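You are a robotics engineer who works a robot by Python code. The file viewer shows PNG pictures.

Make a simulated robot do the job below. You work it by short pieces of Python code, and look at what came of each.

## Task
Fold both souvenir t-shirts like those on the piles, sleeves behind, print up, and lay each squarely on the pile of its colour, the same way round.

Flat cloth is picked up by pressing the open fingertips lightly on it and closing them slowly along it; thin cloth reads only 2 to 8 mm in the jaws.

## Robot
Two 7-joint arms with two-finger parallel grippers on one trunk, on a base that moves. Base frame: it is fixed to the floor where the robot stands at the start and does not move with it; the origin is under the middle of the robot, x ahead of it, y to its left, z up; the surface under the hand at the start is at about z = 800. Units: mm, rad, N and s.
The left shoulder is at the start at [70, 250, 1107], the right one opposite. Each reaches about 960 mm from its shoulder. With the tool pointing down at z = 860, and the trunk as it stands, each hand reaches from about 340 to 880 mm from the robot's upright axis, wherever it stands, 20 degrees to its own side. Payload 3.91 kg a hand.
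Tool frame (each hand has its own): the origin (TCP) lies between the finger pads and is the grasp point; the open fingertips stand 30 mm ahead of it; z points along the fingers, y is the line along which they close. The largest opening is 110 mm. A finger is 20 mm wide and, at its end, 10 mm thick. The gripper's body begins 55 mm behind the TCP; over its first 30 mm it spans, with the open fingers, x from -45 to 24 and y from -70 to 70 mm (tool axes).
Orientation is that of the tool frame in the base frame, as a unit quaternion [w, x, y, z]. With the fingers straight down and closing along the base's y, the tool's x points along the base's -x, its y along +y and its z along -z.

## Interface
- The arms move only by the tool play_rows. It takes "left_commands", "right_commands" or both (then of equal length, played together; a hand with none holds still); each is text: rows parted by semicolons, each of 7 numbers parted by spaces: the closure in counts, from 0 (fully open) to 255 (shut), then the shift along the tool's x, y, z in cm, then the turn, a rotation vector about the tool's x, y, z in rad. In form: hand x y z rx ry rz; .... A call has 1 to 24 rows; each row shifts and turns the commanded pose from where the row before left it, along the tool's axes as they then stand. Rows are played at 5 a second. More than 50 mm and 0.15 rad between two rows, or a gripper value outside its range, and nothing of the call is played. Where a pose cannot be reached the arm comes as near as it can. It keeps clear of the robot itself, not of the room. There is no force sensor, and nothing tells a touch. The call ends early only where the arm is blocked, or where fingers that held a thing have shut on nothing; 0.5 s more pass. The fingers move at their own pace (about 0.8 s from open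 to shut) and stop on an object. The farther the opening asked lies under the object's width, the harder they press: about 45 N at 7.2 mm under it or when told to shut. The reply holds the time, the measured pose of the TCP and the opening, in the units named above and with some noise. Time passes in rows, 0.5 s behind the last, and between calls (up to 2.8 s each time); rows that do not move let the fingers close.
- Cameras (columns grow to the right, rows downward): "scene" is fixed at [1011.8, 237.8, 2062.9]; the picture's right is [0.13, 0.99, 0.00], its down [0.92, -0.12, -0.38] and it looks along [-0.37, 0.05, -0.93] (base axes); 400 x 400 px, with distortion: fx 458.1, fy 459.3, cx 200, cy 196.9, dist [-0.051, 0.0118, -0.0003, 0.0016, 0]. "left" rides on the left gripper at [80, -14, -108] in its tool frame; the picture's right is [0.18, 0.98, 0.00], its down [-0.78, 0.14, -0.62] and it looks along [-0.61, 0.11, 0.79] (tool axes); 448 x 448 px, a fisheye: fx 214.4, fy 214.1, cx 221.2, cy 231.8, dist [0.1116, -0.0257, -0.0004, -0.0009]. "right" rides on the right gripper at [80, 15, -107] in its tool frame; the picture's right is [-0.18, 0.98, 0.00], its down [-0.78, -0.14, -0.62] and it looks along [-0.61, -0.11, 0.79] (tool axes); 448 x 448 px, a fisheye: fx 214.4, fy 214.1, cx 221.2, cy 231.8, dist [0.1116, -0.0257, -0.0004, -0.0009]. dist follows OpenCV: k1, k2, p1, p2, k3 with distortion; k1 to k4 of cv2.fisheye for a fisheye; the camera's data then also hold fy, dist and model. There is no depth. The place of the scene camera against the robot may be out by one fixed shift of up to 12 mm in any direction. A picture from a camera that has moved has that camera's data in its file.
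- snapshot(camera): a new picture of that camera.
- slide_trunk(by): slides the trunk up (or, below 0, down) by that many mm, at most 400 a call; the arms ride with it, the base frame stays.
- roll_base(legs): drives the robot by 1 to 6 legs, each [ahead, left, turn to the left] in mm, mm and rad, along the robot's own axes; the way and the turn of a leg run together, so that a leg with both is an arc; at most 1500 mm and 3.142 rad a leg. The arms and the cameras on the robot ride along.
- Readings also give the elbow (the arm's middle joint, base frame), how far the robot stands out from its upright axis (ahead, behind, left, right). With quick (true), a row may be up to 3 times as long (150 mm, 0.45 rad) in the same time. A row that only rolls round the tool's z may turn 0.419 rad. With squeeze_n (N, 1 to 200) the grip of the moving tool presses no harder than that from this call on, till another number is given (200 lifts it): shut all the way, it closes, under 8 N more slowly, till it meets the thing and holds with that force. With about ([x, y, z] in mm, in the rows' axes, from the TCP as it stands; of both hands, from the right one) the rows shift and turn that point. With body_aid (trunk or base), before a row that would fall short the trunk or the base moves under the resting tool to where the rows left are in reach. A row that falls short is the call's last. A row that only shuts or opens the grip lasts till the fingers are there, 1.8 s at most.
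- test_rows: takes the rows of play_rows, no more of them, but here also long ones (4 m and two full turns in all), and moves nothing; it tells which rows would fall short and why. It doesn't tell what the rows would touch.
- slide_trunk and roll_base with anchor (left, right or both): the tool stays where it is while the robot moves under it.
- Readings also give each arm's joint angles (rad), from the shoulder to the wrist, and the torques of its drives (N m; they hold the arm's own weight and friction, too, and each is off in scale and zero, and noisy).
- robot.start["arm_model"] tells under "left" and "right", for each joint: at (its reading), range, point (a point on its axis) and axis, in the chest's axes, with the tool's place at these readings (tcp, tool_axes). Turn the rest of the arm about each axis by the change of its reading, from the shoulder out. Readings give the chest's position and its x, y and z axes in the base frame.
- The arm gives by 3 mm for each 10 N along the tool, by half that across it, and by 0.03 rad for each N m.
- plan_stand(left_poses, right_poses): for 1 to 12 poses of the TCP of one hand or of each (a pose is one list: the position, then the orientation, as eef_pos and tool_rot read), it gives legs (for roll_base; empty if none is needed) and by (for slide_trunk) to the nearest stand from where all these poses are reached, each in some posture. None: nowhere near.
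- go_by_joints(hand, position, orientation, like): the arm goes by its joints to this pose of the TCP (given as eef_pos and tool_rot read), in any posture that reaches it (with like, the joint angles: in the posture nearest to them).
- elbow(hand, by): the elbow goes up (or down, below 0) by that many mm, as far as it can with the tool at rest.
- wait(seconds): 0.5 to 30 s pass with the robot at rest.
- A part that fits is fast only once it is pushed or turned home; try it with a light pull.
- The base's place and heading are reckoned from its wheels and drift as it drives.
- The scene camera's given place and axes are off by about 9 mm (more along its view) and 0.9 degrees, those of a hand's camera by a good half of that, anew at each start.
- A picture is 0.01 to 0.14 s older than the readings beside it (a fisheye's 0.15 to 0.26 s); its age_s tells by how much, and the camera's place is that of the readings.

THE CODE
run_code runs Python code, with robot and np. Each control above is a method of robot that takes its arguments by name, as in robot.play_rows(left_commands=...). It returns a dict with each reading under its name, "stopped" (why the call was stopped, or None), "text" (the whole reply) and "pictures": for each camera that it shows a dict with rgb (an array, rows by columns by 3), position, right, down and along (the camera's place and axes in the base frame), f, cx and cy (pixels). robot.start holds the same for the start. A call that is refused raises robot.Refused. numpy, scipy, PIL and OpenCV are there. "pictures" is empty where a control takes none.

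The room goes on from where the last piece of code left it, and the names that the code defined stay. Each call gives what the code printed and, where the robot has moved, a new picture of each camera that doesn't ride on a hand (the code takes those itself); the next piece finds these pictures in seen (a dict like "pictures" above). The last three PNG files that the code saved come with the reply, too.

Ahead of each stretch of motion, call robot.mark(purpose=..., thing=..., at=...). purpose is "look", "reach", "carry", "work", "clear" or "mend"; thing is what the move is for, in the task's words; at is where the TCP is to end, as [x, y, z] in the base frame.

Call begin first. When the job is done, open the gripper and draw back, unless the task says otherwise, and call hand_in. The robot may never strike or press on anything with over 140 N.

Request:
begin()

```text
The code runs in /workdir/runs/start0.
time_s: 0.0
left_eef_pos: [402.3, 525.1, 1033.8]
left_tool_rot: [0.001, 0.003, 1.0, 0.003]
left_opening: 109.8
left_joint angles: [-0.948, 1.524, 1.306, 2.026, 1.698, -1.901, 0.426]
left_joint torques: [6.12, 16.54, 7.79, -1.03, 0.02, -0.03, 0.04]
left_elbow: [73.0, 650.1, 1102.8]
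right_eef_pos: [571.2, 83.9, 1118.9]
right_tool_rot: [0.001, -0.004, 1.0, 0.0]
right_opening: 109.8
right_joint angles: [1.958, 0.084, -1.567, 1.332, -1.206, 1.689, -1.88]
right_joint torques: [19.87, 4.08, 8.4, -2.7, -0.49, 0.3, 0.26]
right_elbow: [441.0, -264.1, 1259.1]
trunk travel left (down, up): [-542.0, 398.0]
robot x, y, heading: [0.7, -0.9, -0.0]
stands out: [620.0, 290.0, 720.0, 320.0]
chest position: [3.4, 2.5, 1107.2]
chest axes: [[1.0, -0.0001, -0.0032], [0.0001, 1.0, -0.0021], [0.0032, 0.0021, 1.0]]
at 0 s; pictures: scene
```

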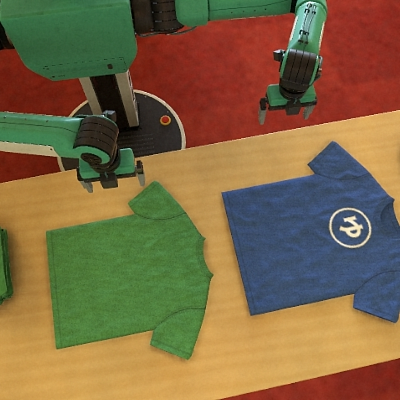

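```python
import json, cv2
from PIL import Image
print({k:v for k,v in robot.start.items() if k not in('pictures','text')})
P={}
for c in ['scene','left','right']:
    r=robot.snapshot(camera=c)
    p=r['pictures'][c]; P[c]=p
    print(c,{k:v for k,v in p.items() if k!='rgb'})
    Image.fromarray(p['rgb']).resize((1000,1000),Image.LANCZOS).save(f'{c}0.png')
```

```text
{'stopped': None, 'time_s': 0.0, 'left_eef_pos': [402.3, 525.1, 1033.8], 'left_tool_rot': [0.001, 0.003, 1.0, 0.003], 'left_opening': 109.8, 'left_joint angles': [-0.948, 1.524, 1.306, 2.026, 1.698, -1.901, 0.426], 'left_joint torques': [6.12, 16.54, 7.79, -1.03, 0.02, -0.03, 0.04], 'left_elbow': [73.0, 650.1, 1102.8], 'right_eef_pos': [571.2, 83.9, 1118.9], 'right_tool_rot': [0.001, -0.004, 1.0, 0.0], 'right_opening': 109.8, 'right_joint angles': [1.958, 0.084, -1.567, 1.332, -1.206, 1.689, -1.88], 'right_joint torques': [19.87, 4.08, 8.4, -2.7, -0.49, 0.3, 0.26], 'right_elbow': [441.0, -264.1, 1259.1], 'trunk travel left (down, up)': [-542.0, 398.0], 'robot x, y, heading': [0.7, -0.9, -0.0], 'stands out': [620.0, 290.0, 720.0, 320.0], 'chest position': [3.4, 2.5, 1107.2], 'chest axes': [[1.0, -0.0001, -0.0032], [0.0001, 1.0, -0.0021], [0.0032, 0.0021, 1.0]], 'arm_model': {'left': {'at': [-0.94789, 1.52332, 1.30516, 2.02598, 1.69786, -1.90119, 0.42621], 'range': [[-1.15192, 2.96706], [-0.40143, 2.56563], [-2.56563, 2.56563], [0.03491, 2.51327], [-2.86234, 2.86234], [-2.00713, 2.00713], [-3.00197, 3.00197]], 'point': [[66.4, 172.0, 0.9], [66.4, 247.6, 1.1], [61.8, 367.5, -2.0], [69.7, 648.1, -2.1], [178.7, 619.2, 39.3], [394.2, 518.9, 121.7], [394.7, 519.5, 66.7]], 'axis': [[0.0, -1.0, -0.0021], [0.5859, 0.0017, -0.8104], [0.0385, -0.9989, 0.0257], [0.3529, -0.0104, -0.9356], [-0.8566, 0.3987, -0.3276], [-0.4181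, -0.9083, -0.0121], [-0.0081, -0.0096, 0.9999]], 'slides': [False, False, False, False, False, False, False], 'tcp': [395.8, 520.7, -68.3], 'tool_axes': [[-1.0, 0.0053, -0.008], [0.0052, 0.9999, 0.0096], [0.0081, 0.0096, -0.9999]]}, 'right': {'at': [1.95826, 0.08378, -1.568, 1.33169, -1.20672, 1.6893, -1.87937], 'range': [[-1.15192, 2.96706], [-0.40143, 2.56563], [-2.56563, 2.56563], [0.03491, 2.51327], [-2.86234, 2.86234], [-2.00713, 2.00713], [-3.00197, 3.00197]], 'point': [[66.4, -176.8, 0.2], [66.4, -252.4, 0.0], [177.0, -262.5, 45.5], [436.5, -266.2, 152.4], [488.7, -160.4, 174.5], [562.3, 78.2, 206.0], [562.7, 78.4, 151.0]], 'axis': [[0.0, -1.0, -0.0021], [0.3808, 0.002, -0.9247], [0.9214, -0.0845, 0.3793], [-0.381, -0.0048, 0.9246], [0.2924, 0.948, 0.1254], [-0.9553, 0.2955, -0.0071], [0.0089, 0.0048, -0.9999]], 'slides': [False, False, False, False, False, False, False], 'tcp': [563.9, 79.1, 16.1], 'tool_axes': [[-0.9999, -0.0085, -0.009], [-0.0085, 1.0, 0.0048], [0.0089, 0.0048, -0.9999]]}}}
scene {'position': array([1011.8,  237.8, 2062.9]), 'right': array([0.1283, 0.9917, 0.    ]), 'down': array([ 0.9185, -0.1188, -0.3773]), 'along': array([-0.3741,  0.0484, -0.9261]), 'f': 458.1, 'cx': 200.0, 'cy': 196.9, 'fy': 459.3, 'dist': array([-0.051 ,  0.0118, -0.0003,  0.0016,  0.    ]), 'model': 'radial', 'age_s': 0.076}
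left {'position': array([ 322.7,  510.8, 1140.9]), 'right': array([-0.1728,  0.9849,  0.0048]), 'down': array([0.7751, 0.1329, 0.6176]), 'along': array([ 0.6077,  0.1105, -0.7864]), 'f': 214.4, 'cx': 221.2, 'cy': 231.8, 'fy': 214.1, 'dist': array([ 0.1116, -0.0257, -0.0004, -0.0009]), 'model': 'fisheye', 'age_s': 0.216}
right {'position': array([ 490.5,   98.2, 1227.2]), 'right': array([0.1701, 0.9855, 0.0012]), 'down': array([ 0.7749, -0.1345,  0.6175]), 'along': array([ 0.6087, -0.1041, -0.7866]), 'f': 214.4, 'cx': 221.2, 'cy': 231.8, 'fy': 214.1, 'dist': array([ 0.1116, -0.0257, -0.0004, -0.0009]), 'model': 'fisheye', 'age_s': 0.177}
at 0 s; pictures: scene0.png, left0.png, right0.png
```

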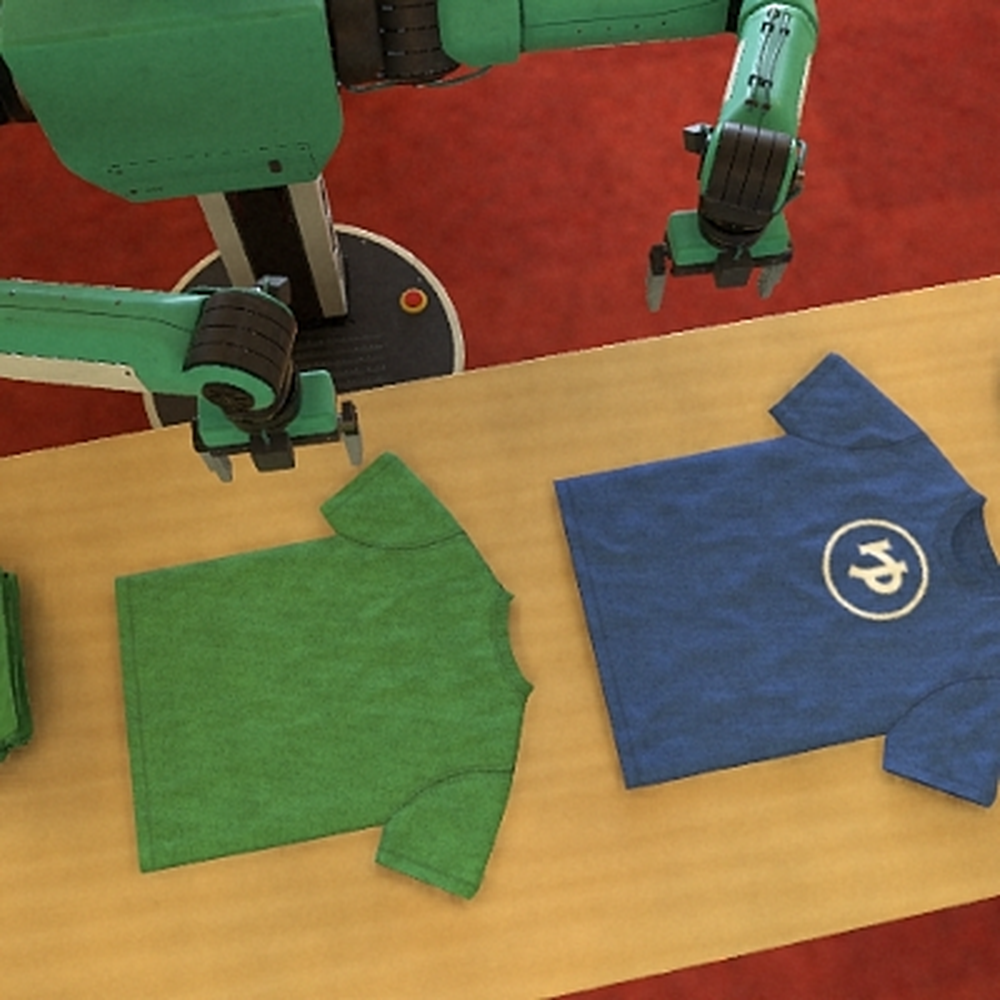

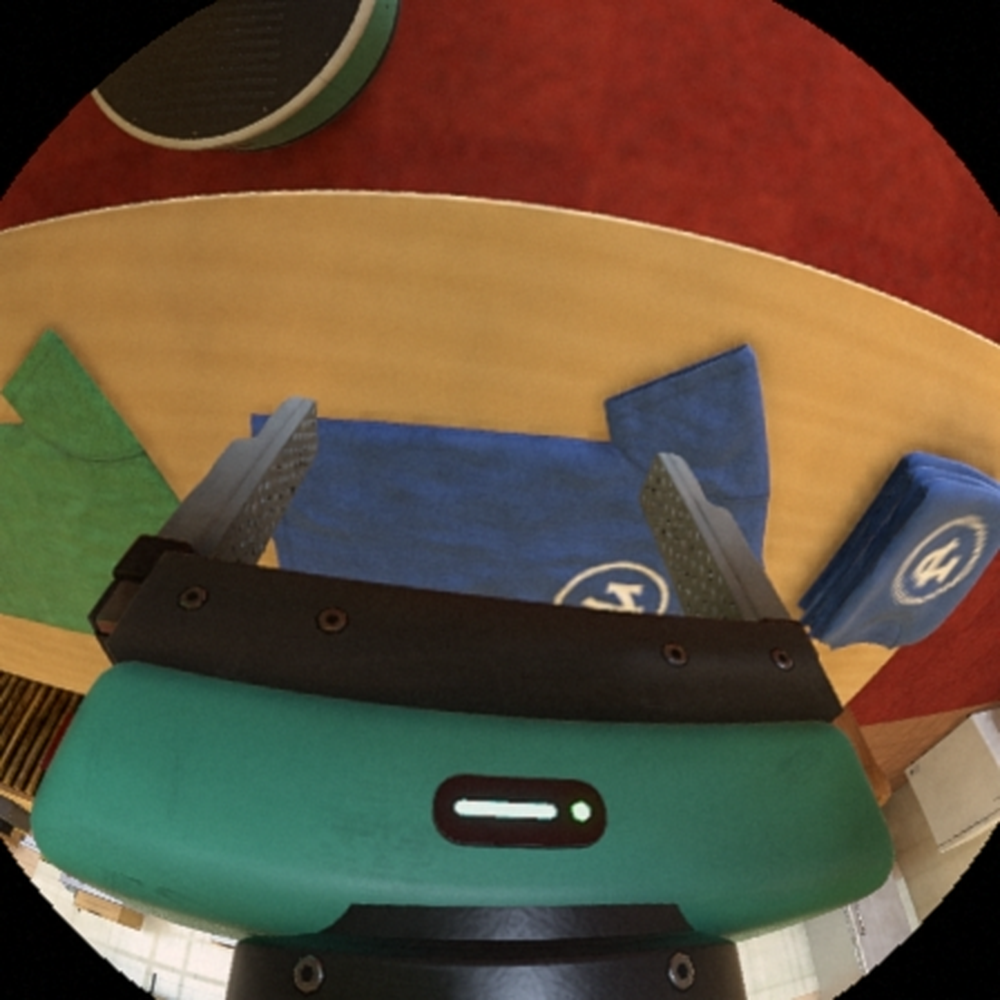

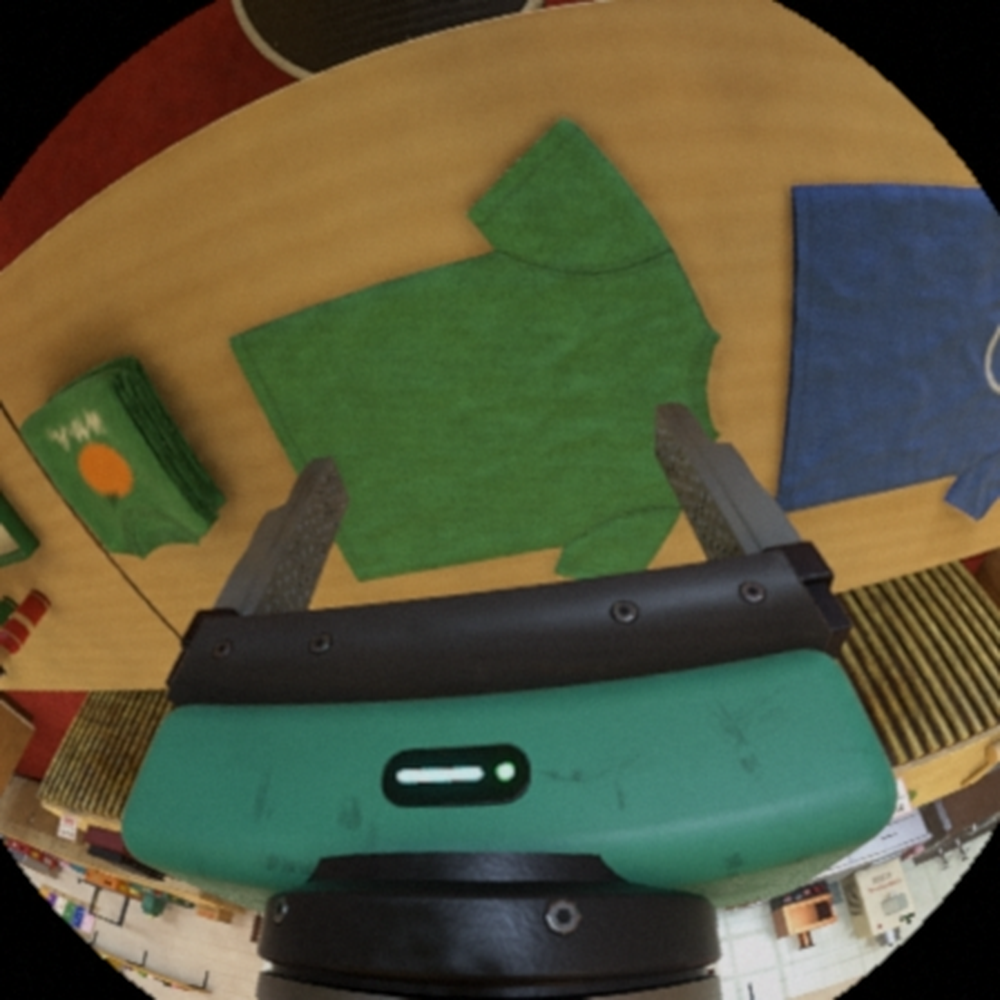

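```python
from scipy.spatial.transform import Rotation as Rot
def proj(p,X):
    X=np.asarray(X,float); d=X-p['position']
    x=d@p['right']; y=d@p['down']; z=d@p['along']
    k=p['dist']
    if p['model']=='fisheye':
        r=np.hypot(x,y)+1e-9; th=np.arctan2(r,z)
        td=th*(1+k[0]*th**2+k[1]*th**4+k[2]*th**6+k[3]*th**8)
        u=p['f']*td*x/r+p['cx']; v=p['fy']*td*y/r+p['cy']
        bad=th>1.45
    else:
        a=x/z;b=y/z;r2=a*a+b*b
        s=1+k[0]*r2+k[1]*r2**2+k[4]*r2**3
        u=p['f']*(a*s+2*k[2]*a*b+k[3]*(r2+2*a*a))+p['cx']; v=p['fy']*(b*s+k[2]*(r2+2*b*b)+2*k[3]*a*b)+p['cy']
        bad=z<=0
    return np.where(bad,-99,u),np.where(bad,-99,v)
def ray(p,u,v):
    K=np.array([[p['f'],0,p['cx']],[0,p['fy'],p['cy']],[0,0,1]])
    pt=np.array([[[u,v]]],float)
    if p['model']=='fisheye':
        a=(u-p['cx'])/p['f'];b=(v-p['cy'])/p['fy'];td=np.hypot(a,b);th=td;k=p['dist']
        for i in range(30): th=td/(1+k[0]*th**2+k[1]*th**4+k[2]*th**6+k[3]*th**8)
        d=np.array([a/td*np.sin(th),b/td*np.sin(th),np.cos(th)])
    else:
        q=cv2.undistortPoints(pt,K,np.array(p['dist']))[0,0]; d=np.array([q[0],q[1],1])
    w=d[0]*p['right']+d[1]*p['down']+d[2]*p['along']
    return w/np.linalg.norm(w)
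def hit(p,u,v,z=800):
    w=ray(p,u,v); return p['position']+w*(z-p['position'][2])/w[2]
def ortho(p,xr=(300,1100),yr=(-700,1100),z=800,s=1.0,grid=100,name=None):
    # picture: right=+y, down=+x
    xs=np.arange(xr[0],xr[1],1/s); ys=np.arange(yr[0],yr[1],1/s)
    X,Y=np.meshgrid(xs,ys,indexing='ij')
    u,v=proj(p,np.stack([X,Y,np.full_like(X,z)],-1))
    im=cv2.remap(p['rgb'],u.astype(np.float32),v.astype(np.float32),cv2.INTER_CUBIC)
    im=np.ascontiguousarray(im)
    if grid:
        ov=im.copy()
        for x in range(int(np.ceil(xr[0]/grid))*grid,int(xr[1]),grid):
            r=int(round((x-xr[0])*s)); cv2.line(ov,(0,r),(im.shape[1],r),(255,255,255),1)
        for y in range(int(np.ceil(yr[0]/grid))*grid,int(yr[1]),grid):
            c=int(round((y-yr[0])*s)); cv2.line(ov,(c,0),(c,im.shape[0]),(255,255,255),1)
        im=cv2.addWeighted(ov,0.3,im,0.7,0)
        for x in range(int(np.ceil(xr[0]/grid))*grid,int(xr[1]),grid):
            r=int(round((x-xr[0])*s)); cv2.putText(im,str(x),(2,r-2),0,0.45,(255,255,255),1)
        for y in range(int(np.ceil(yr[0]/grid))*grid,int(yr[1]),grid):
            c=int(round((y-yr[0])*s)); cv2.putText(im,str(y),(c+2,12),0,0.45,(255,255,255),1)
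    if name: Image.fromarray(im).save(name)
    return im
for c in P: ortho(P[c],xr=(250,1200),yr=(-800,1300),s=0.8,name=f'o_{c}.png')
```

```text
at 0 s; pictures: o_scene.png, o_left.png, o_right.png
```

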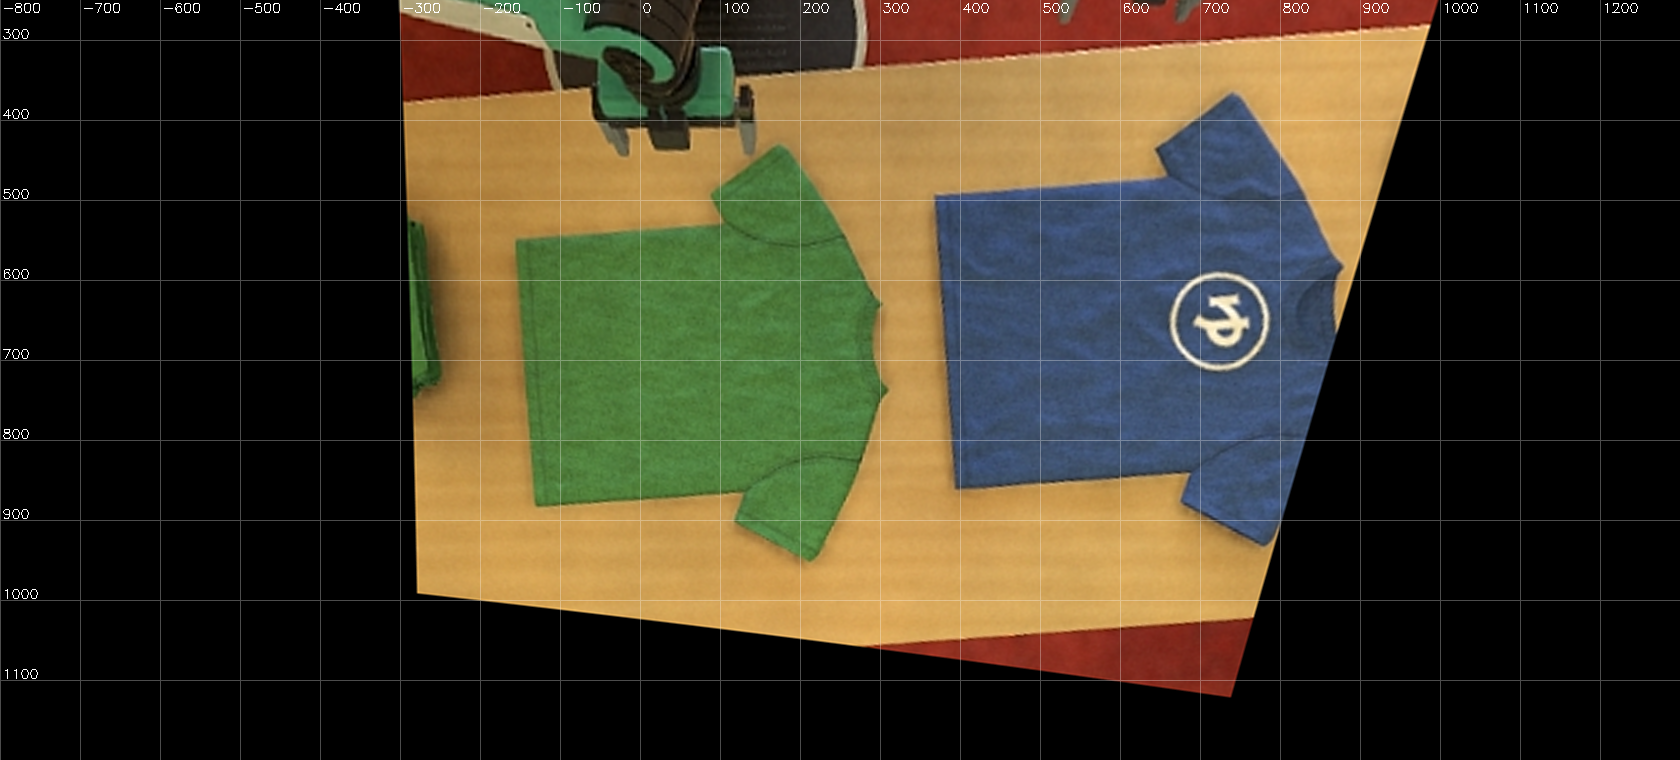

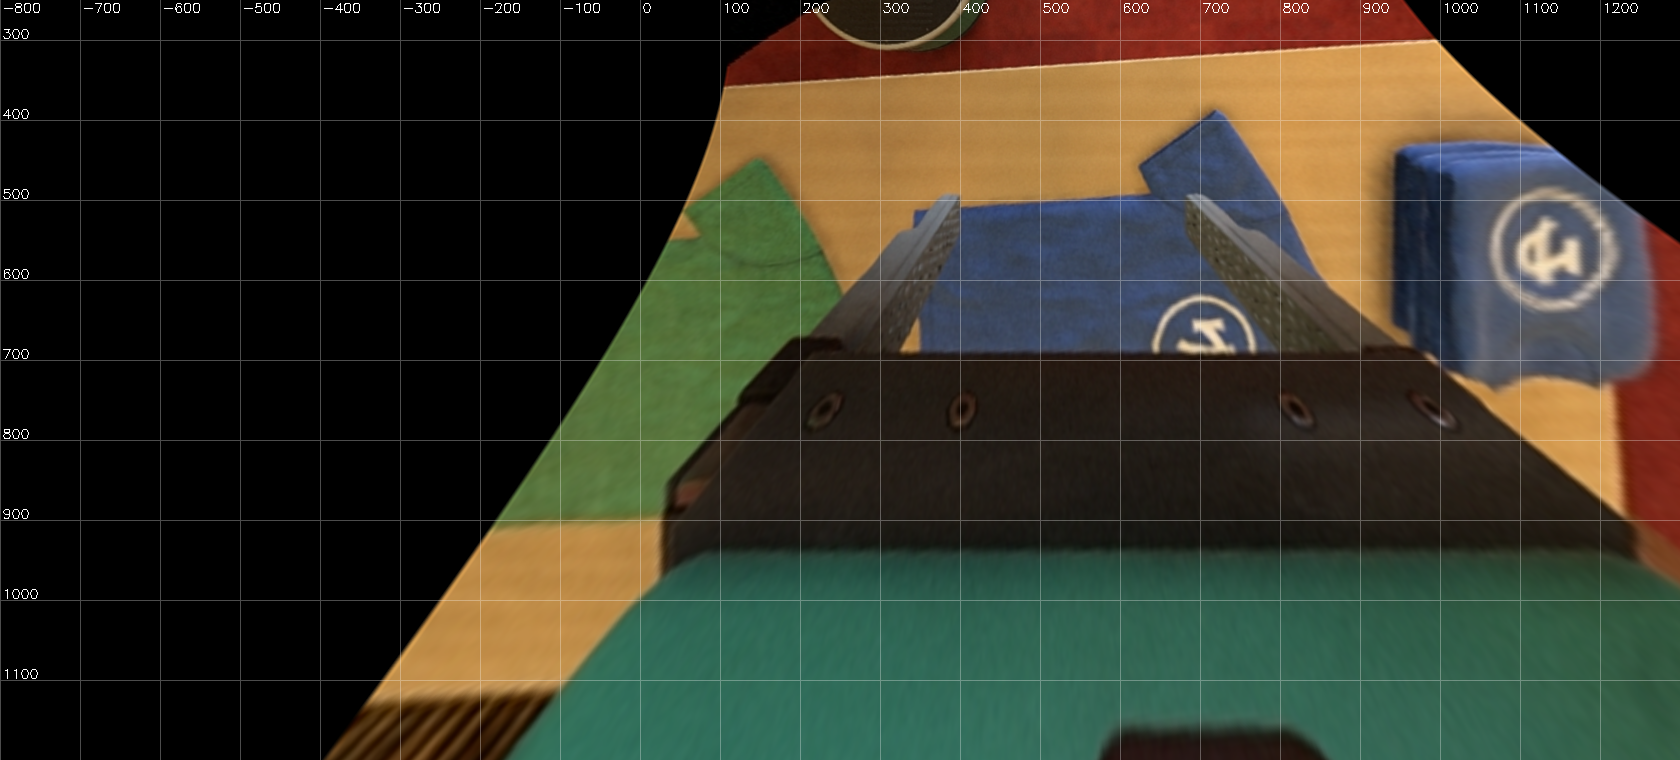

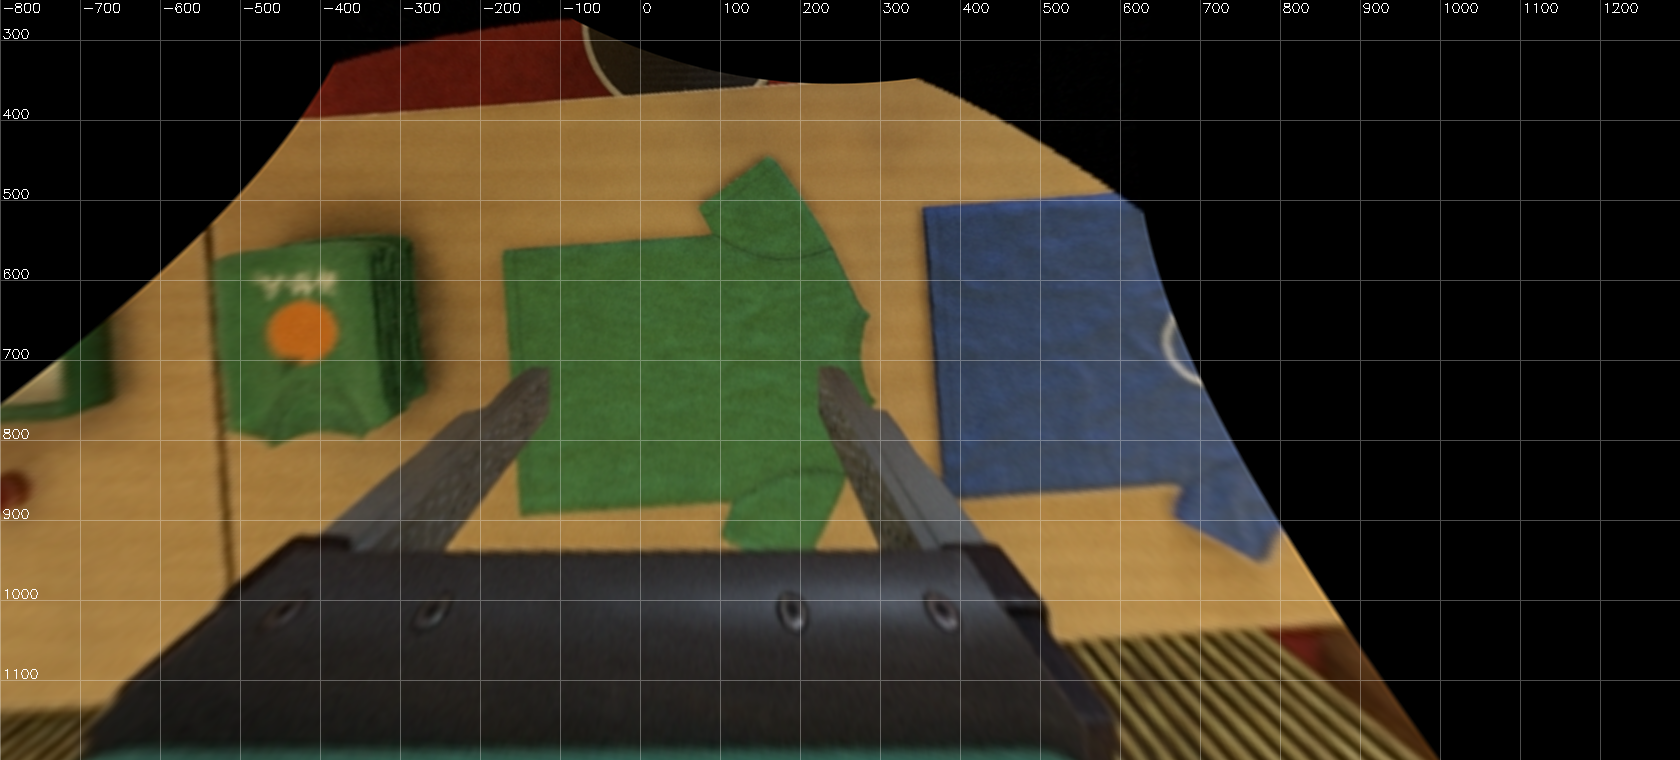

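```python
def avg(c,n=6):
    ps=[robot.snapshot(camera=c)['pictures'][c] for i in range(n)]
    p=dict(ps[0]); p['rgb']=np.mean([q['rgb'] for q in ps],0).round().astype(np.uint8); 
    for k in ['position','right','down','along']: p[k]=np.mean([q[k] for q in ps],0)
    return p
for c in ['scene','left','right']: P[c]=avg(c)
P0=dict(P)
def crop(p,box,s,name,gain=1.0):
    im=Image.fromarray(np.clip(p['rgb'].astype(float)*gain,0,255).astype(np.uint8)).crop(box); im=im.resize((im.width*s,im.height*s),Image.BICUBIC); im.save(name)
crop(P['right'],(0,140,130,270),8,'a.png',1.6)
crop(P['left'],(338,185,448,305),8,'b.png',1.4)
crop(P['scene'],(0,200,100,330),8,'c.png',1.4)
print(robot.snapshot(camera='scene')['text'])
```

```text
taken
at 0 s; pictures: a.png, b.png, c.png
```

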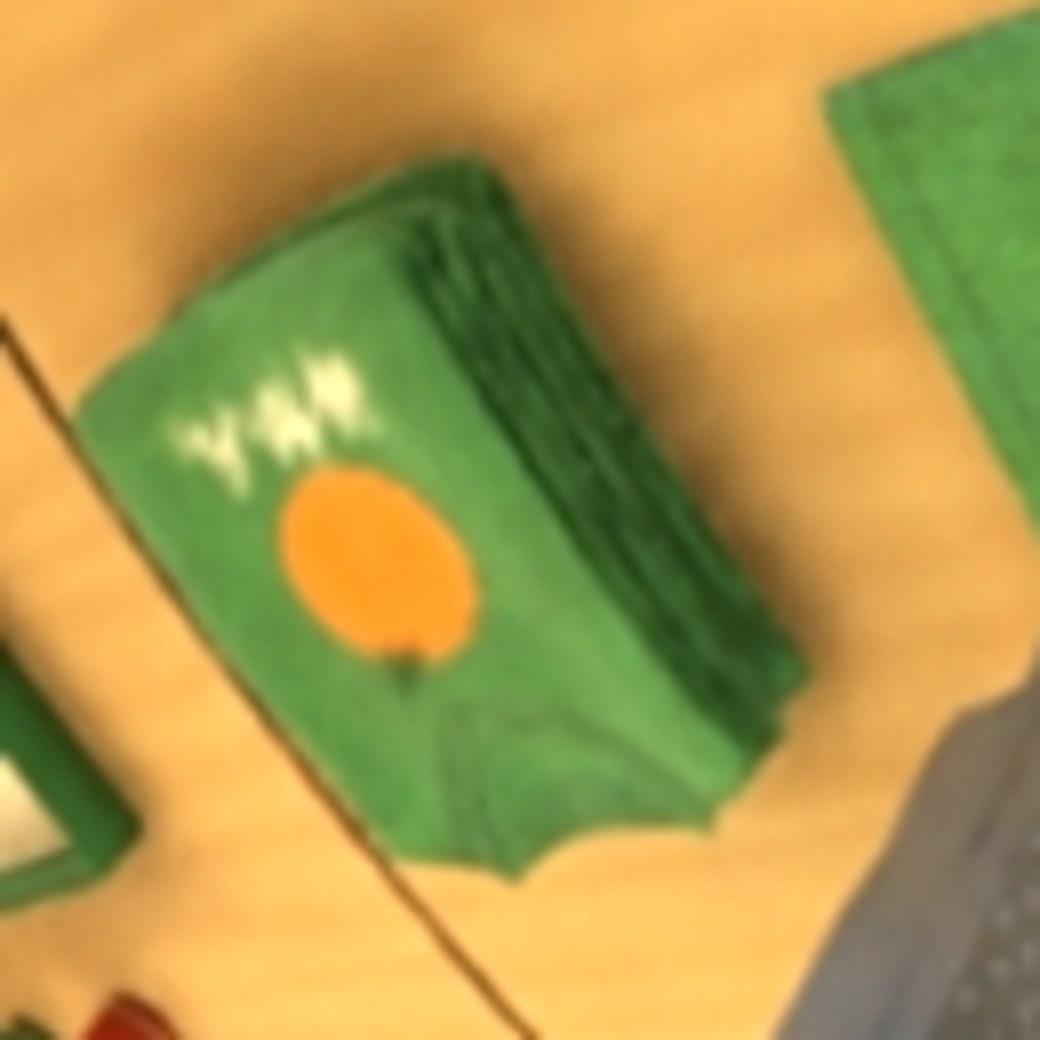

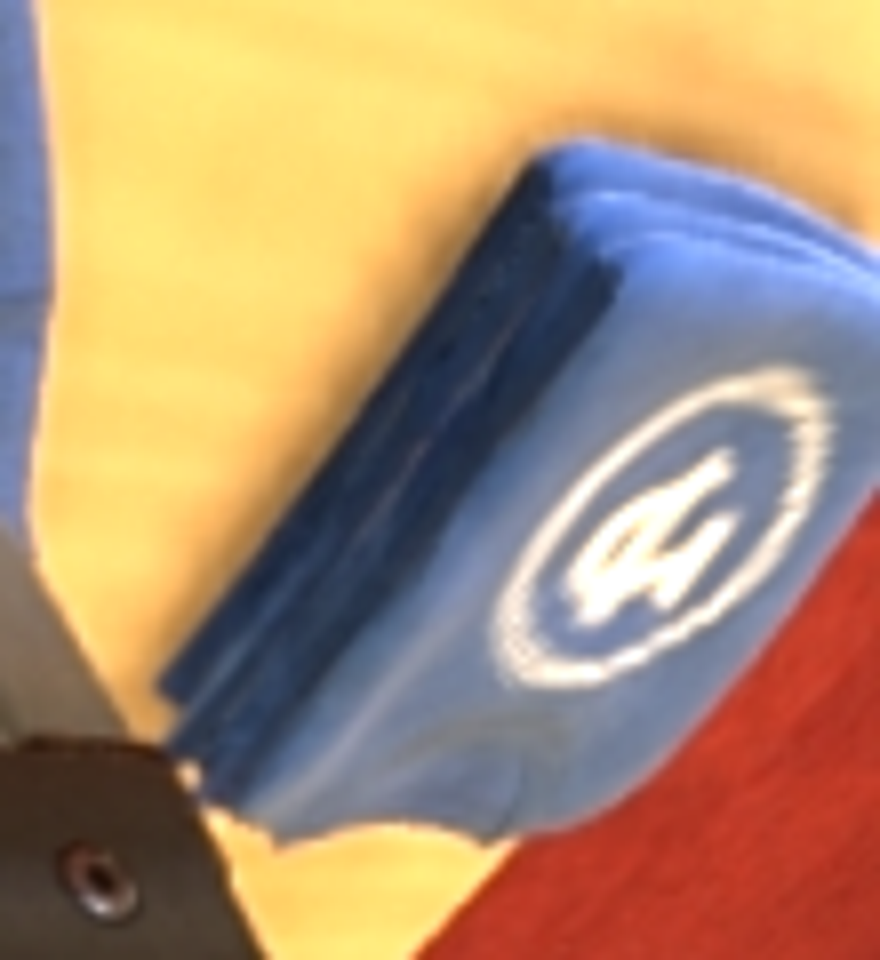

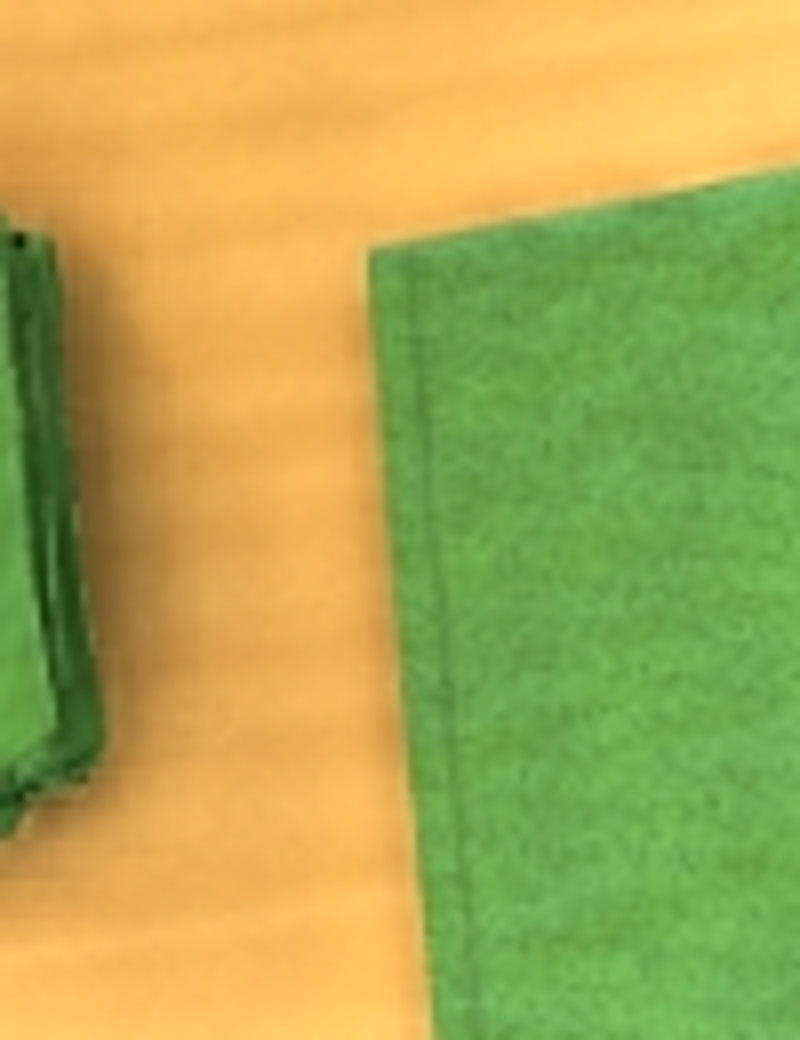

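```python
ortho(P['right'],xr=(400,1000),yr=(-250,450),s=2,grid=50,name='a.png')
ortho(P['scene'],xr=(380,980),yr=(-230,470),s=2,grid=50,name='b.png')
ortho(P['left'],xr=(280,780),yr=(50,950),s=1.8,grid=50,name='c.png')
```

```text
at 0 s; pictures: a.png, b.png, c.png
```

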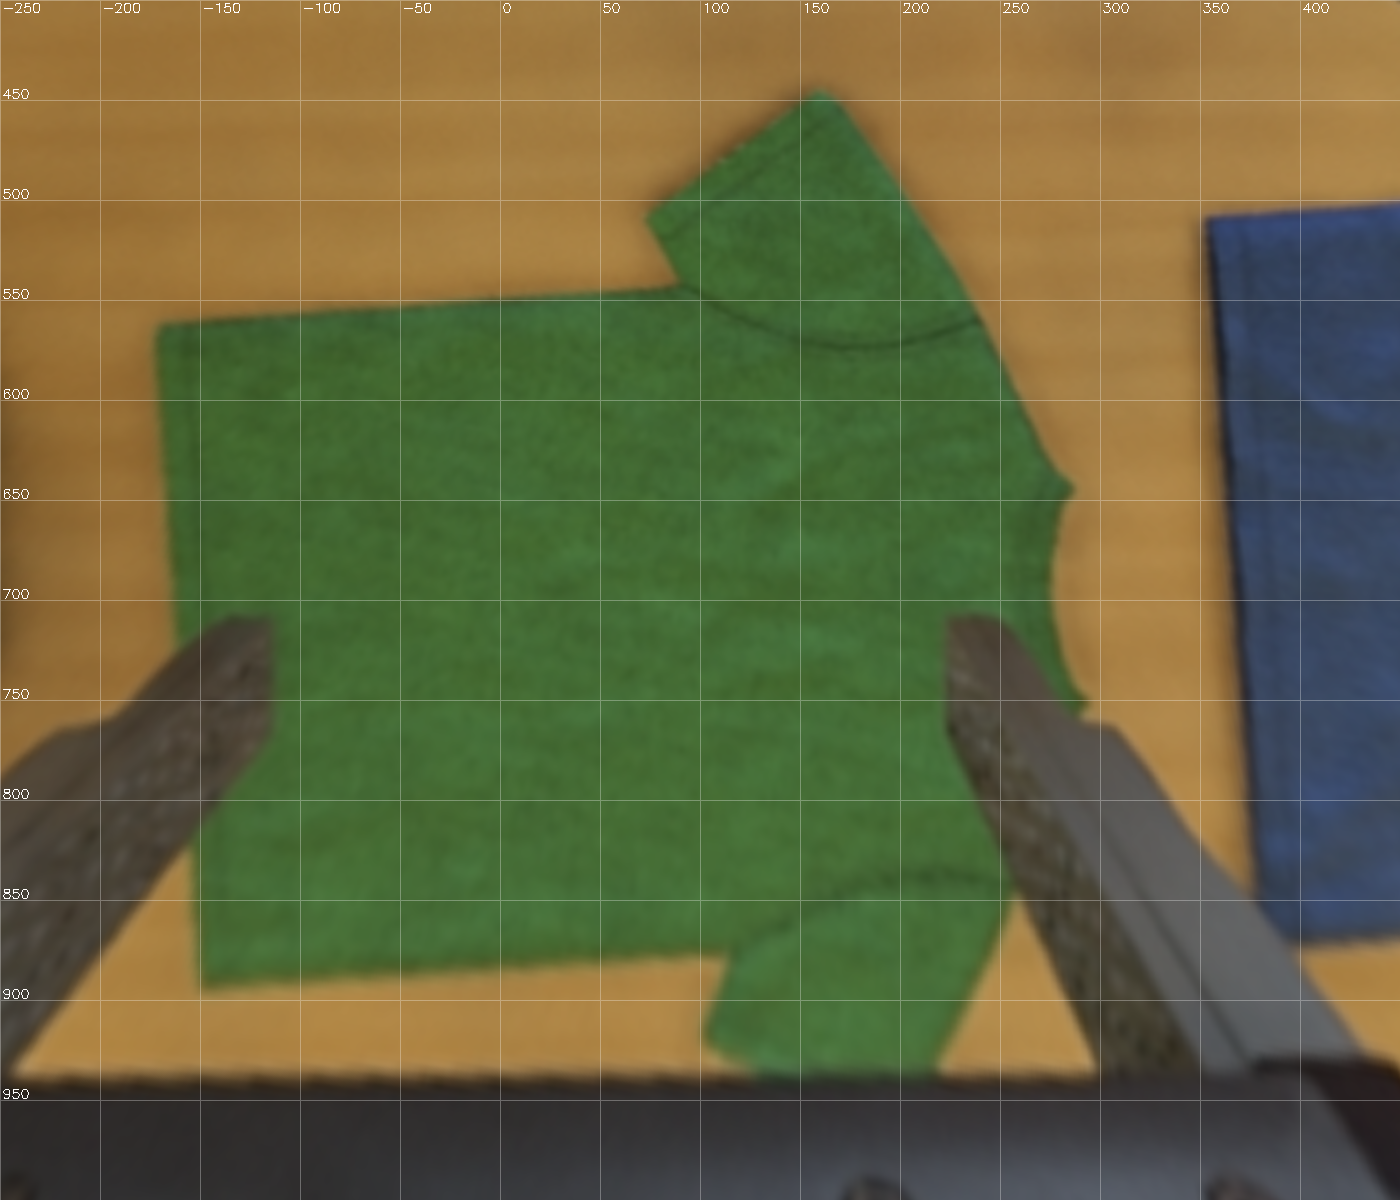

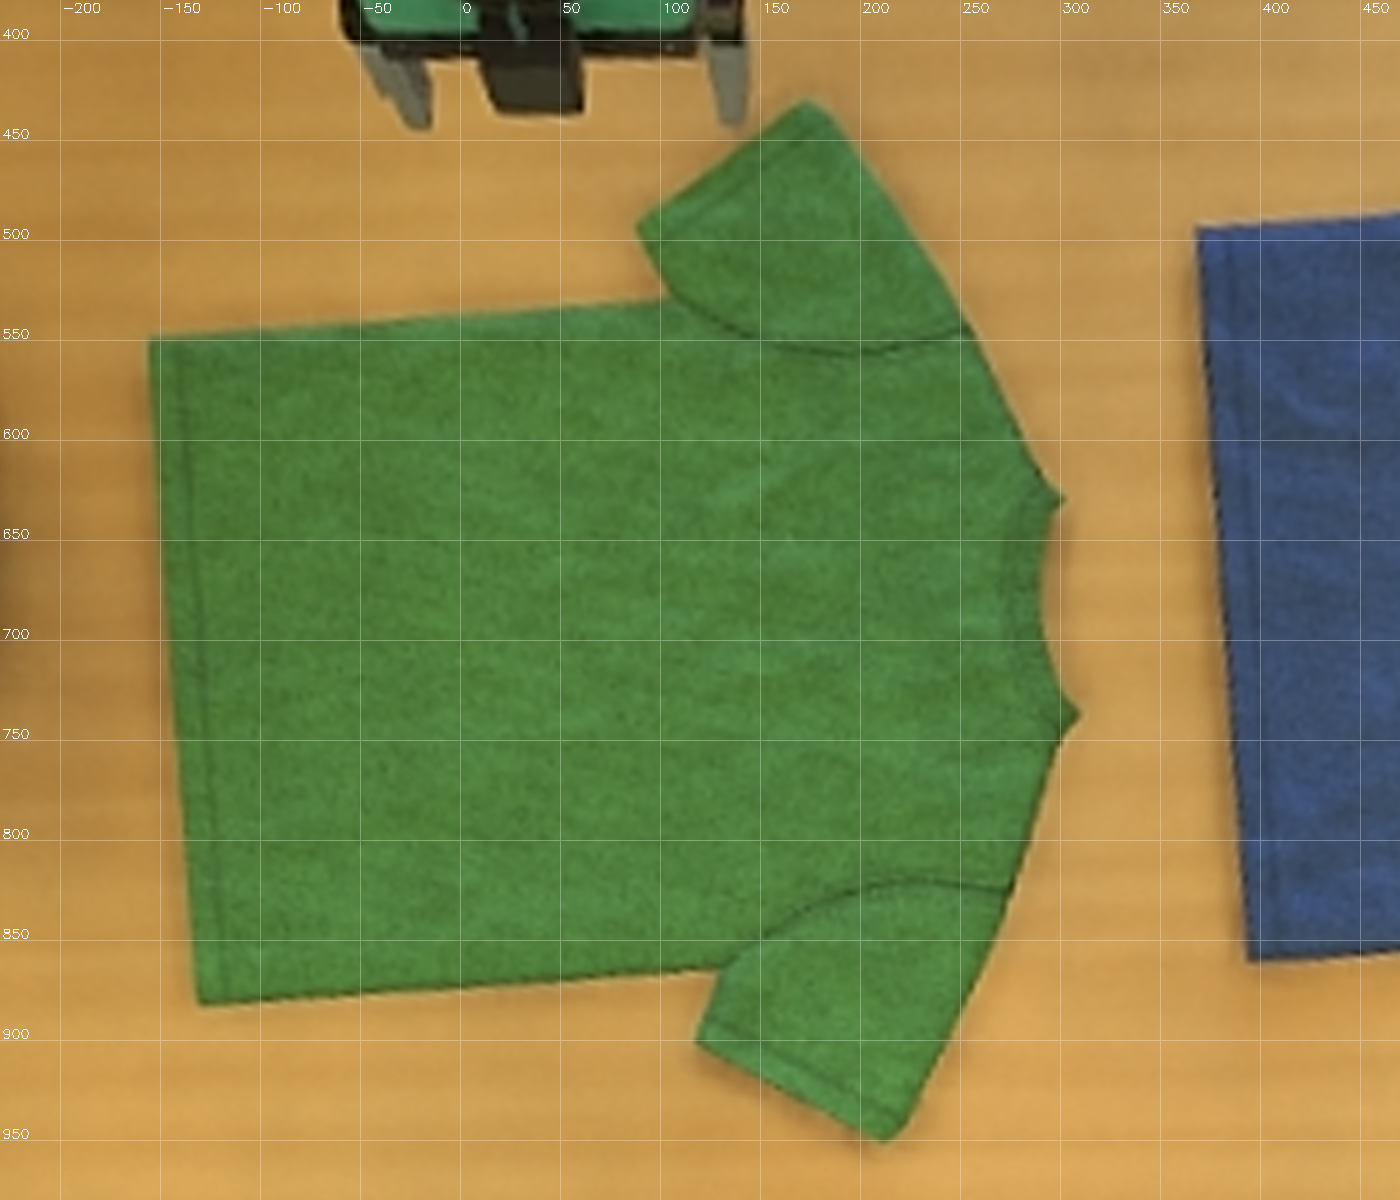

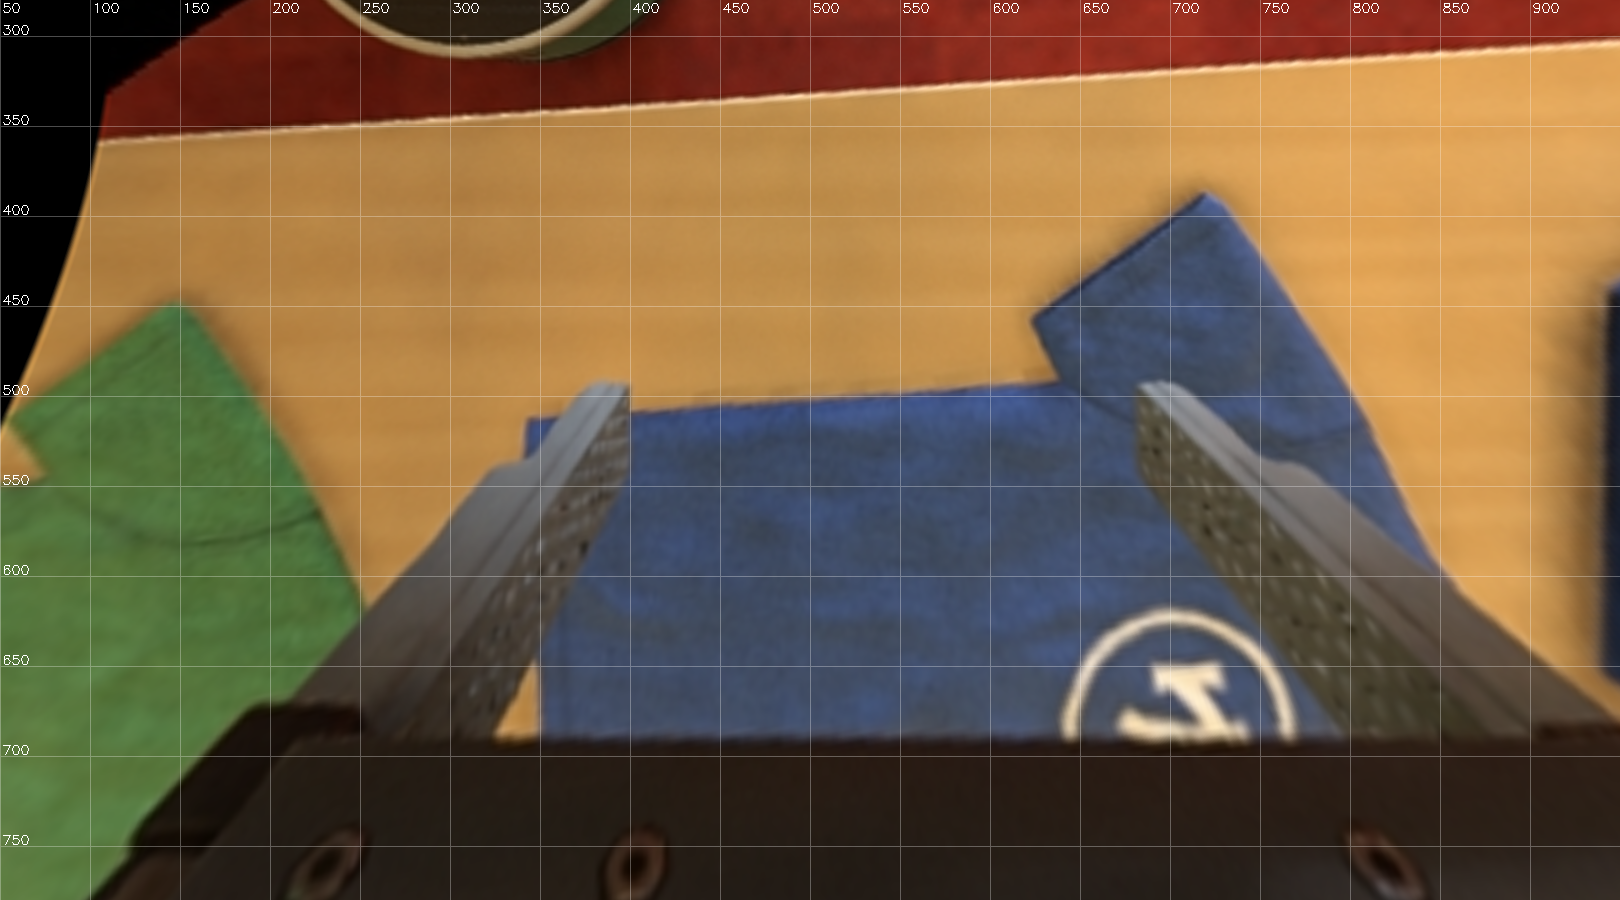

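```python
def q2R(q): return Rot.from_quat([q[1],q[2],q[3],q[0]]).as_matrix()
def R2q(R):
    q=Rot.from_matrix(R).as_quat(); return [q[3],q[0],q[1],q[2]]
S=robot.start
def tips(pos,R,op):
    return np.array([np.array(pos)+R@np.array([sx*10,sy*(op/2+t),30]) for sy in(-1,1) for sx,t in((-1,0),(1,0),(1,10),(-1,10))])
def cropm(p,cx,cy,h,s,pts=None,gain=1.3):
    x0,y0=int(cx-h),int(cy-h)
    im=Image.fromarray(np.clip(p['rgb']*gain,0,255).astype(np.uint8)).crop((x0,y0,x0+2*h,y0+2*h)).resize((2*h*s,2*h*s),Image.BICUBIC)
    im=np.array(im)
    if pts is not None:
        u,v=proj(p,pts)
        for a,b in zip(u,v): cv2.circle(im,(int((a-x0+.5)*s),int((b-y0+.5)*s)),3,(255,0,0),-1)
    cv2.putText(im,f'{x0},{y0}',(3,15),0,0.5,(255,255,255),1)
    return im
rows=[]
for h in['left','right']:
    T=tips(S[h+'_eef_pos'],q2R(S[h+'_tool_rot']),109.8)
    row=[]
    for c,hh,s in((h,20,10),('scene',10,20)):
        for k in(0,4):
            u,v=proj(P[c],T[k:k+4]); row.append(cropm(P[c],u.mean(),v.mean(),hh,s,T))
    rows.append(np.hstack(row))
Image.fromarray(np.vstack(rows)).save('a.png')
```

```text
at 0 s; pictures: a.png
```

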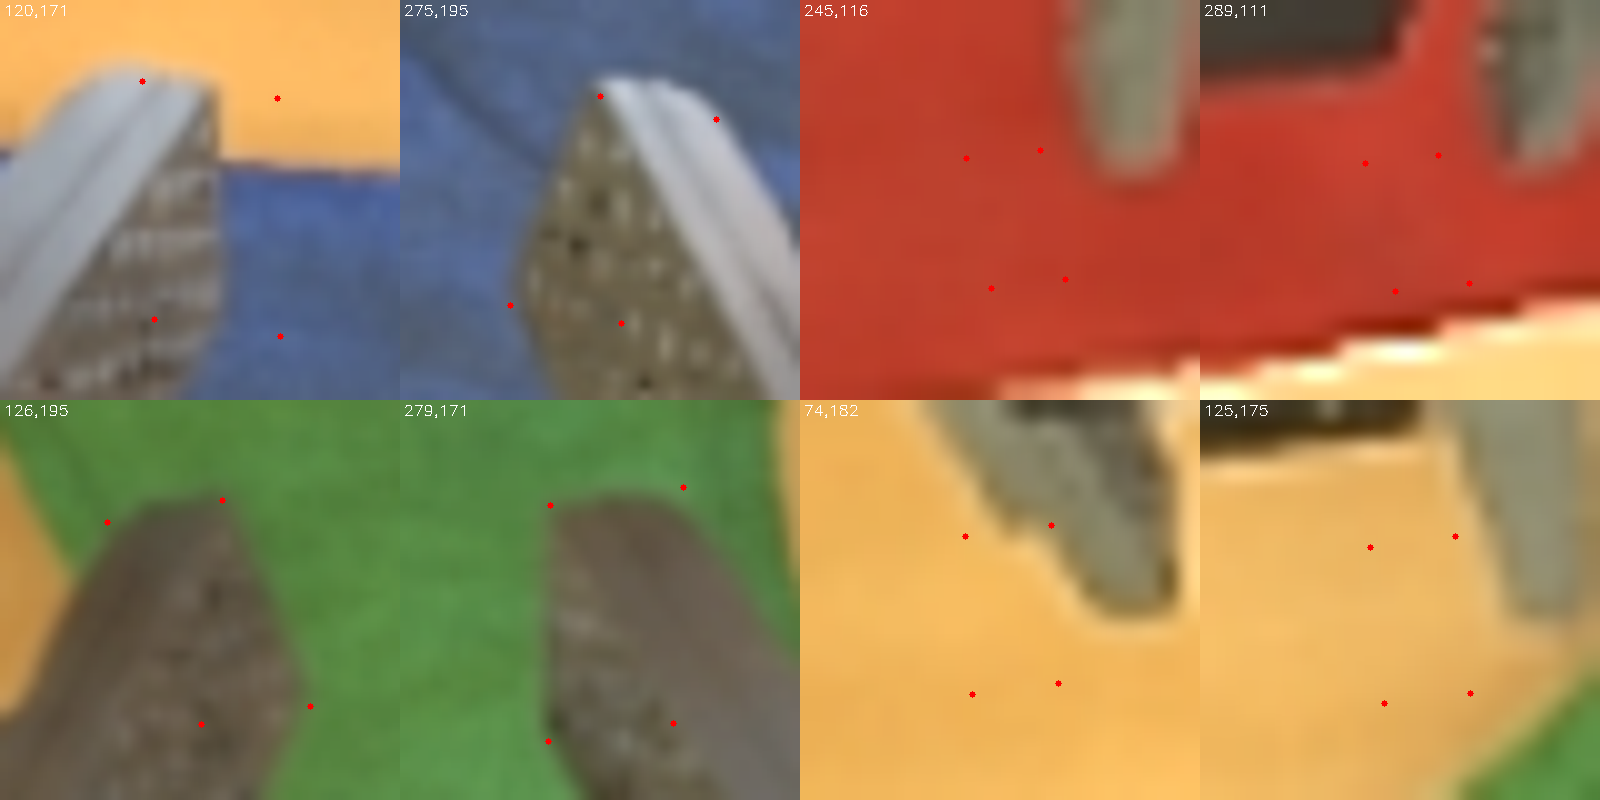

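```python
from scipy.optimize import least_squares
def o2px(p,c,r,x0,y0,s,z=800):
    u,v=proj(p,[x0+r/s,y0+c/s,z]); return np.array([float(u),float(v)])
obs=[]
for n,(c,r) in dict(ghn=(157,324),ghf=(200,992),gsl=(645,216),gan=(681,287),gcn=(1075,489),gcf=(1090,703),bhn=(1206,217),gshn=(982,319),gaf=(730,955),gst=(820,89)).items(): obs.append(('right',n,o2px(P0['right'],c,r,400,-250,2)))
for n,(c,r) in dict(ghn=(149,338),ghf=(197,1006),gsl=(635,227),gan=(672,298),gcn=(1066,499),gcf=(1081,714),bhn=(1197,227),gshn=(973,330),gslf=(695,1043),gaf=(725,966),gst=(806,99),bhf=(1248,963),gstf=(886,1143),gshf=(1012,886)).items(): obs.append(('scene',n,o2px(P0['scene'],c,r,380,-230,2)))
for n,(c,r) in dict(bsl=(1155,148),ban=(1168,178),bst=(1233,92),bcn=(1344,266),bstf=(1266,546),bslf=(1181,502),baf=(1191,472)).items(): obs.append(('scene',n,o2px(P0['scene'],c,r,250,-800,.8)))
for n,(c,r) in dict(gst=(178,298),gsl=(7,413),gan=(45,477),gshn=(320,511),bhn=(526,419),bsl=(1031,318),ban=(1058,381),bst=(1205,192)).items(): obs.append(('left',n,o2px(P0['left'],c,r,280,50,1.8)))
names=sorted({o[1] for o in obs})
fing={'left':[((10,-54.9,30),(141.2,179.3)),((-10,-54.9,30),(142.1,201.7)),((10,54.9,30),(294.1,202.5)),((-10,54.9,30),(285.5,223))],
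'right':[((10,-54.9,30),(147.7,204)),((-10,-54.9,30),(156.3,224.2)),((10,54.9,30),(293.5,181.3)),((-10,54.9,30),(293.2,203.5))]}
sf=[('left',(-10,-59,30),(261.25,124.5)),('left',(-10,59,30),(305.5,119.5)),('right',(-10,-59,30),(90,192.6)),('right',(-10,59,30),(141.9,185.75))]
def corr(p,d):
    A=np.stack([p['right'],p['down'],p['along']],1); q=dict(p)
    B=A@Rot.from_rotvec(d[3:]).as_matrix()
    q['position']=p['position']+A@d[:3]; q['right'],q['down'],q['along']=B.T
    return q
cams=['scene','left','right']
def res(x):
    C={c:corr(P0[c],x[6*i:6*i+6]) for i,c in enumerate(cams)}; z=x[18]; pts=x[19:].reshape(-1,2); r=[]
    for c,n,uv in obs:
        r+=list((np.array(proj(C[c],[*pts[names.index(n)],z]))-uv)/0.7)
    for h in fing:
        for t,uv in fing[h]:
            r+=list((np.array(proj(C[h],np.array(S[h+'_eef_pos'])+q2R(S[h+'_tool_rot'])@t))-uv)/1.2)
    for h,t,uv in sf:
        r+=list((np.array(proj(C['scene'],np.array(S[h+'_eef_pos'])+q2R(S[h+'_tool_rot'])@t))-uv)/1.3)
    r+=list(x[0:3]/9)+list(x[3:6]/0.012)
    for k in(6,12): r+=list(x[k:k+3]/3.5)+list(x[k+3:k+6]/0.008)
    r.append((z-804)/10)
    return np.array(r)
x0=np.r_[np.zeros(18),804,np.ravel([hit(P0[[o for o in obs if o[1]==n][0][0]],*[o for o in obs if o[1]==n][0][2])[:2] for n in names])]
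sol=least_squares(res,x0,x_scale='jac'); x=sol.x
np.set_printoptions(precision=3,suppress=True,linewidth=160)
CAL={c:x[6*i:6*i+6] for i,c in enumerate(cams)}; print(CAL,x[18],np.sqrt(np.mean(sol.fun**2)), np.sqrt(np.diag(np.linalg.inv(sol.jac.T@sol.jac)))[18:21])
PT={n:x[19:].reshape(-1,2)[i] for i,n in enumerate(names)}; print(PT)
def snap(c,n=3): return corr(avg(c,n),CAL[c])
```

```text
{'scene': array([-7.814, -1.711,  3.162, -0.012, -0.005,  0.007]), 'left': array([1.75 , 1.088, 4.796, 0.003, 0.003, 0.   ]), 'right': array([ 0.325,  0.544, -0.436,  0.   , -0.002,  0.001])} 805.3303771700979 0.37503638045215637 [2.199 3.024 3.275]
{'baf': array([853.358, 666.108]), 'ban': array([489.971, 637.931]), 'bcn': array([600.894, 854.311]), 'bhf': array([872.967, 374.705]), 'bhn': array([509.451, 350.317]), 'bsl': array([455.116, 622.817]), 'bslf': array([890.356, 653.741]), 'bst': array([387.026, 717.57 ]), 'bstf': array([945.304, 758.508]), 'gaf': array([873.04 , 114.649]), 'gan': array([542.415,  90.582]), 'gcf': array([749.079, 292.401]), 'gcn': array([643.088, 285.263]), 'ghf': array([ 891.287, -148.014]), 'ghn': array([ 560.49 , -168.899]), 'gshf': array([834.154, 257.877]), 'gshn': array([559.303, 239.451]), 'gsl': array([507.306,  72.347]), 'gslf': array([911.134, 100.029]), 'gst': array([445.185, 159.719]), 'gstf': array([961.284, 194.733])}
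at 0 s; pictures: none, as the robot has not moved
```

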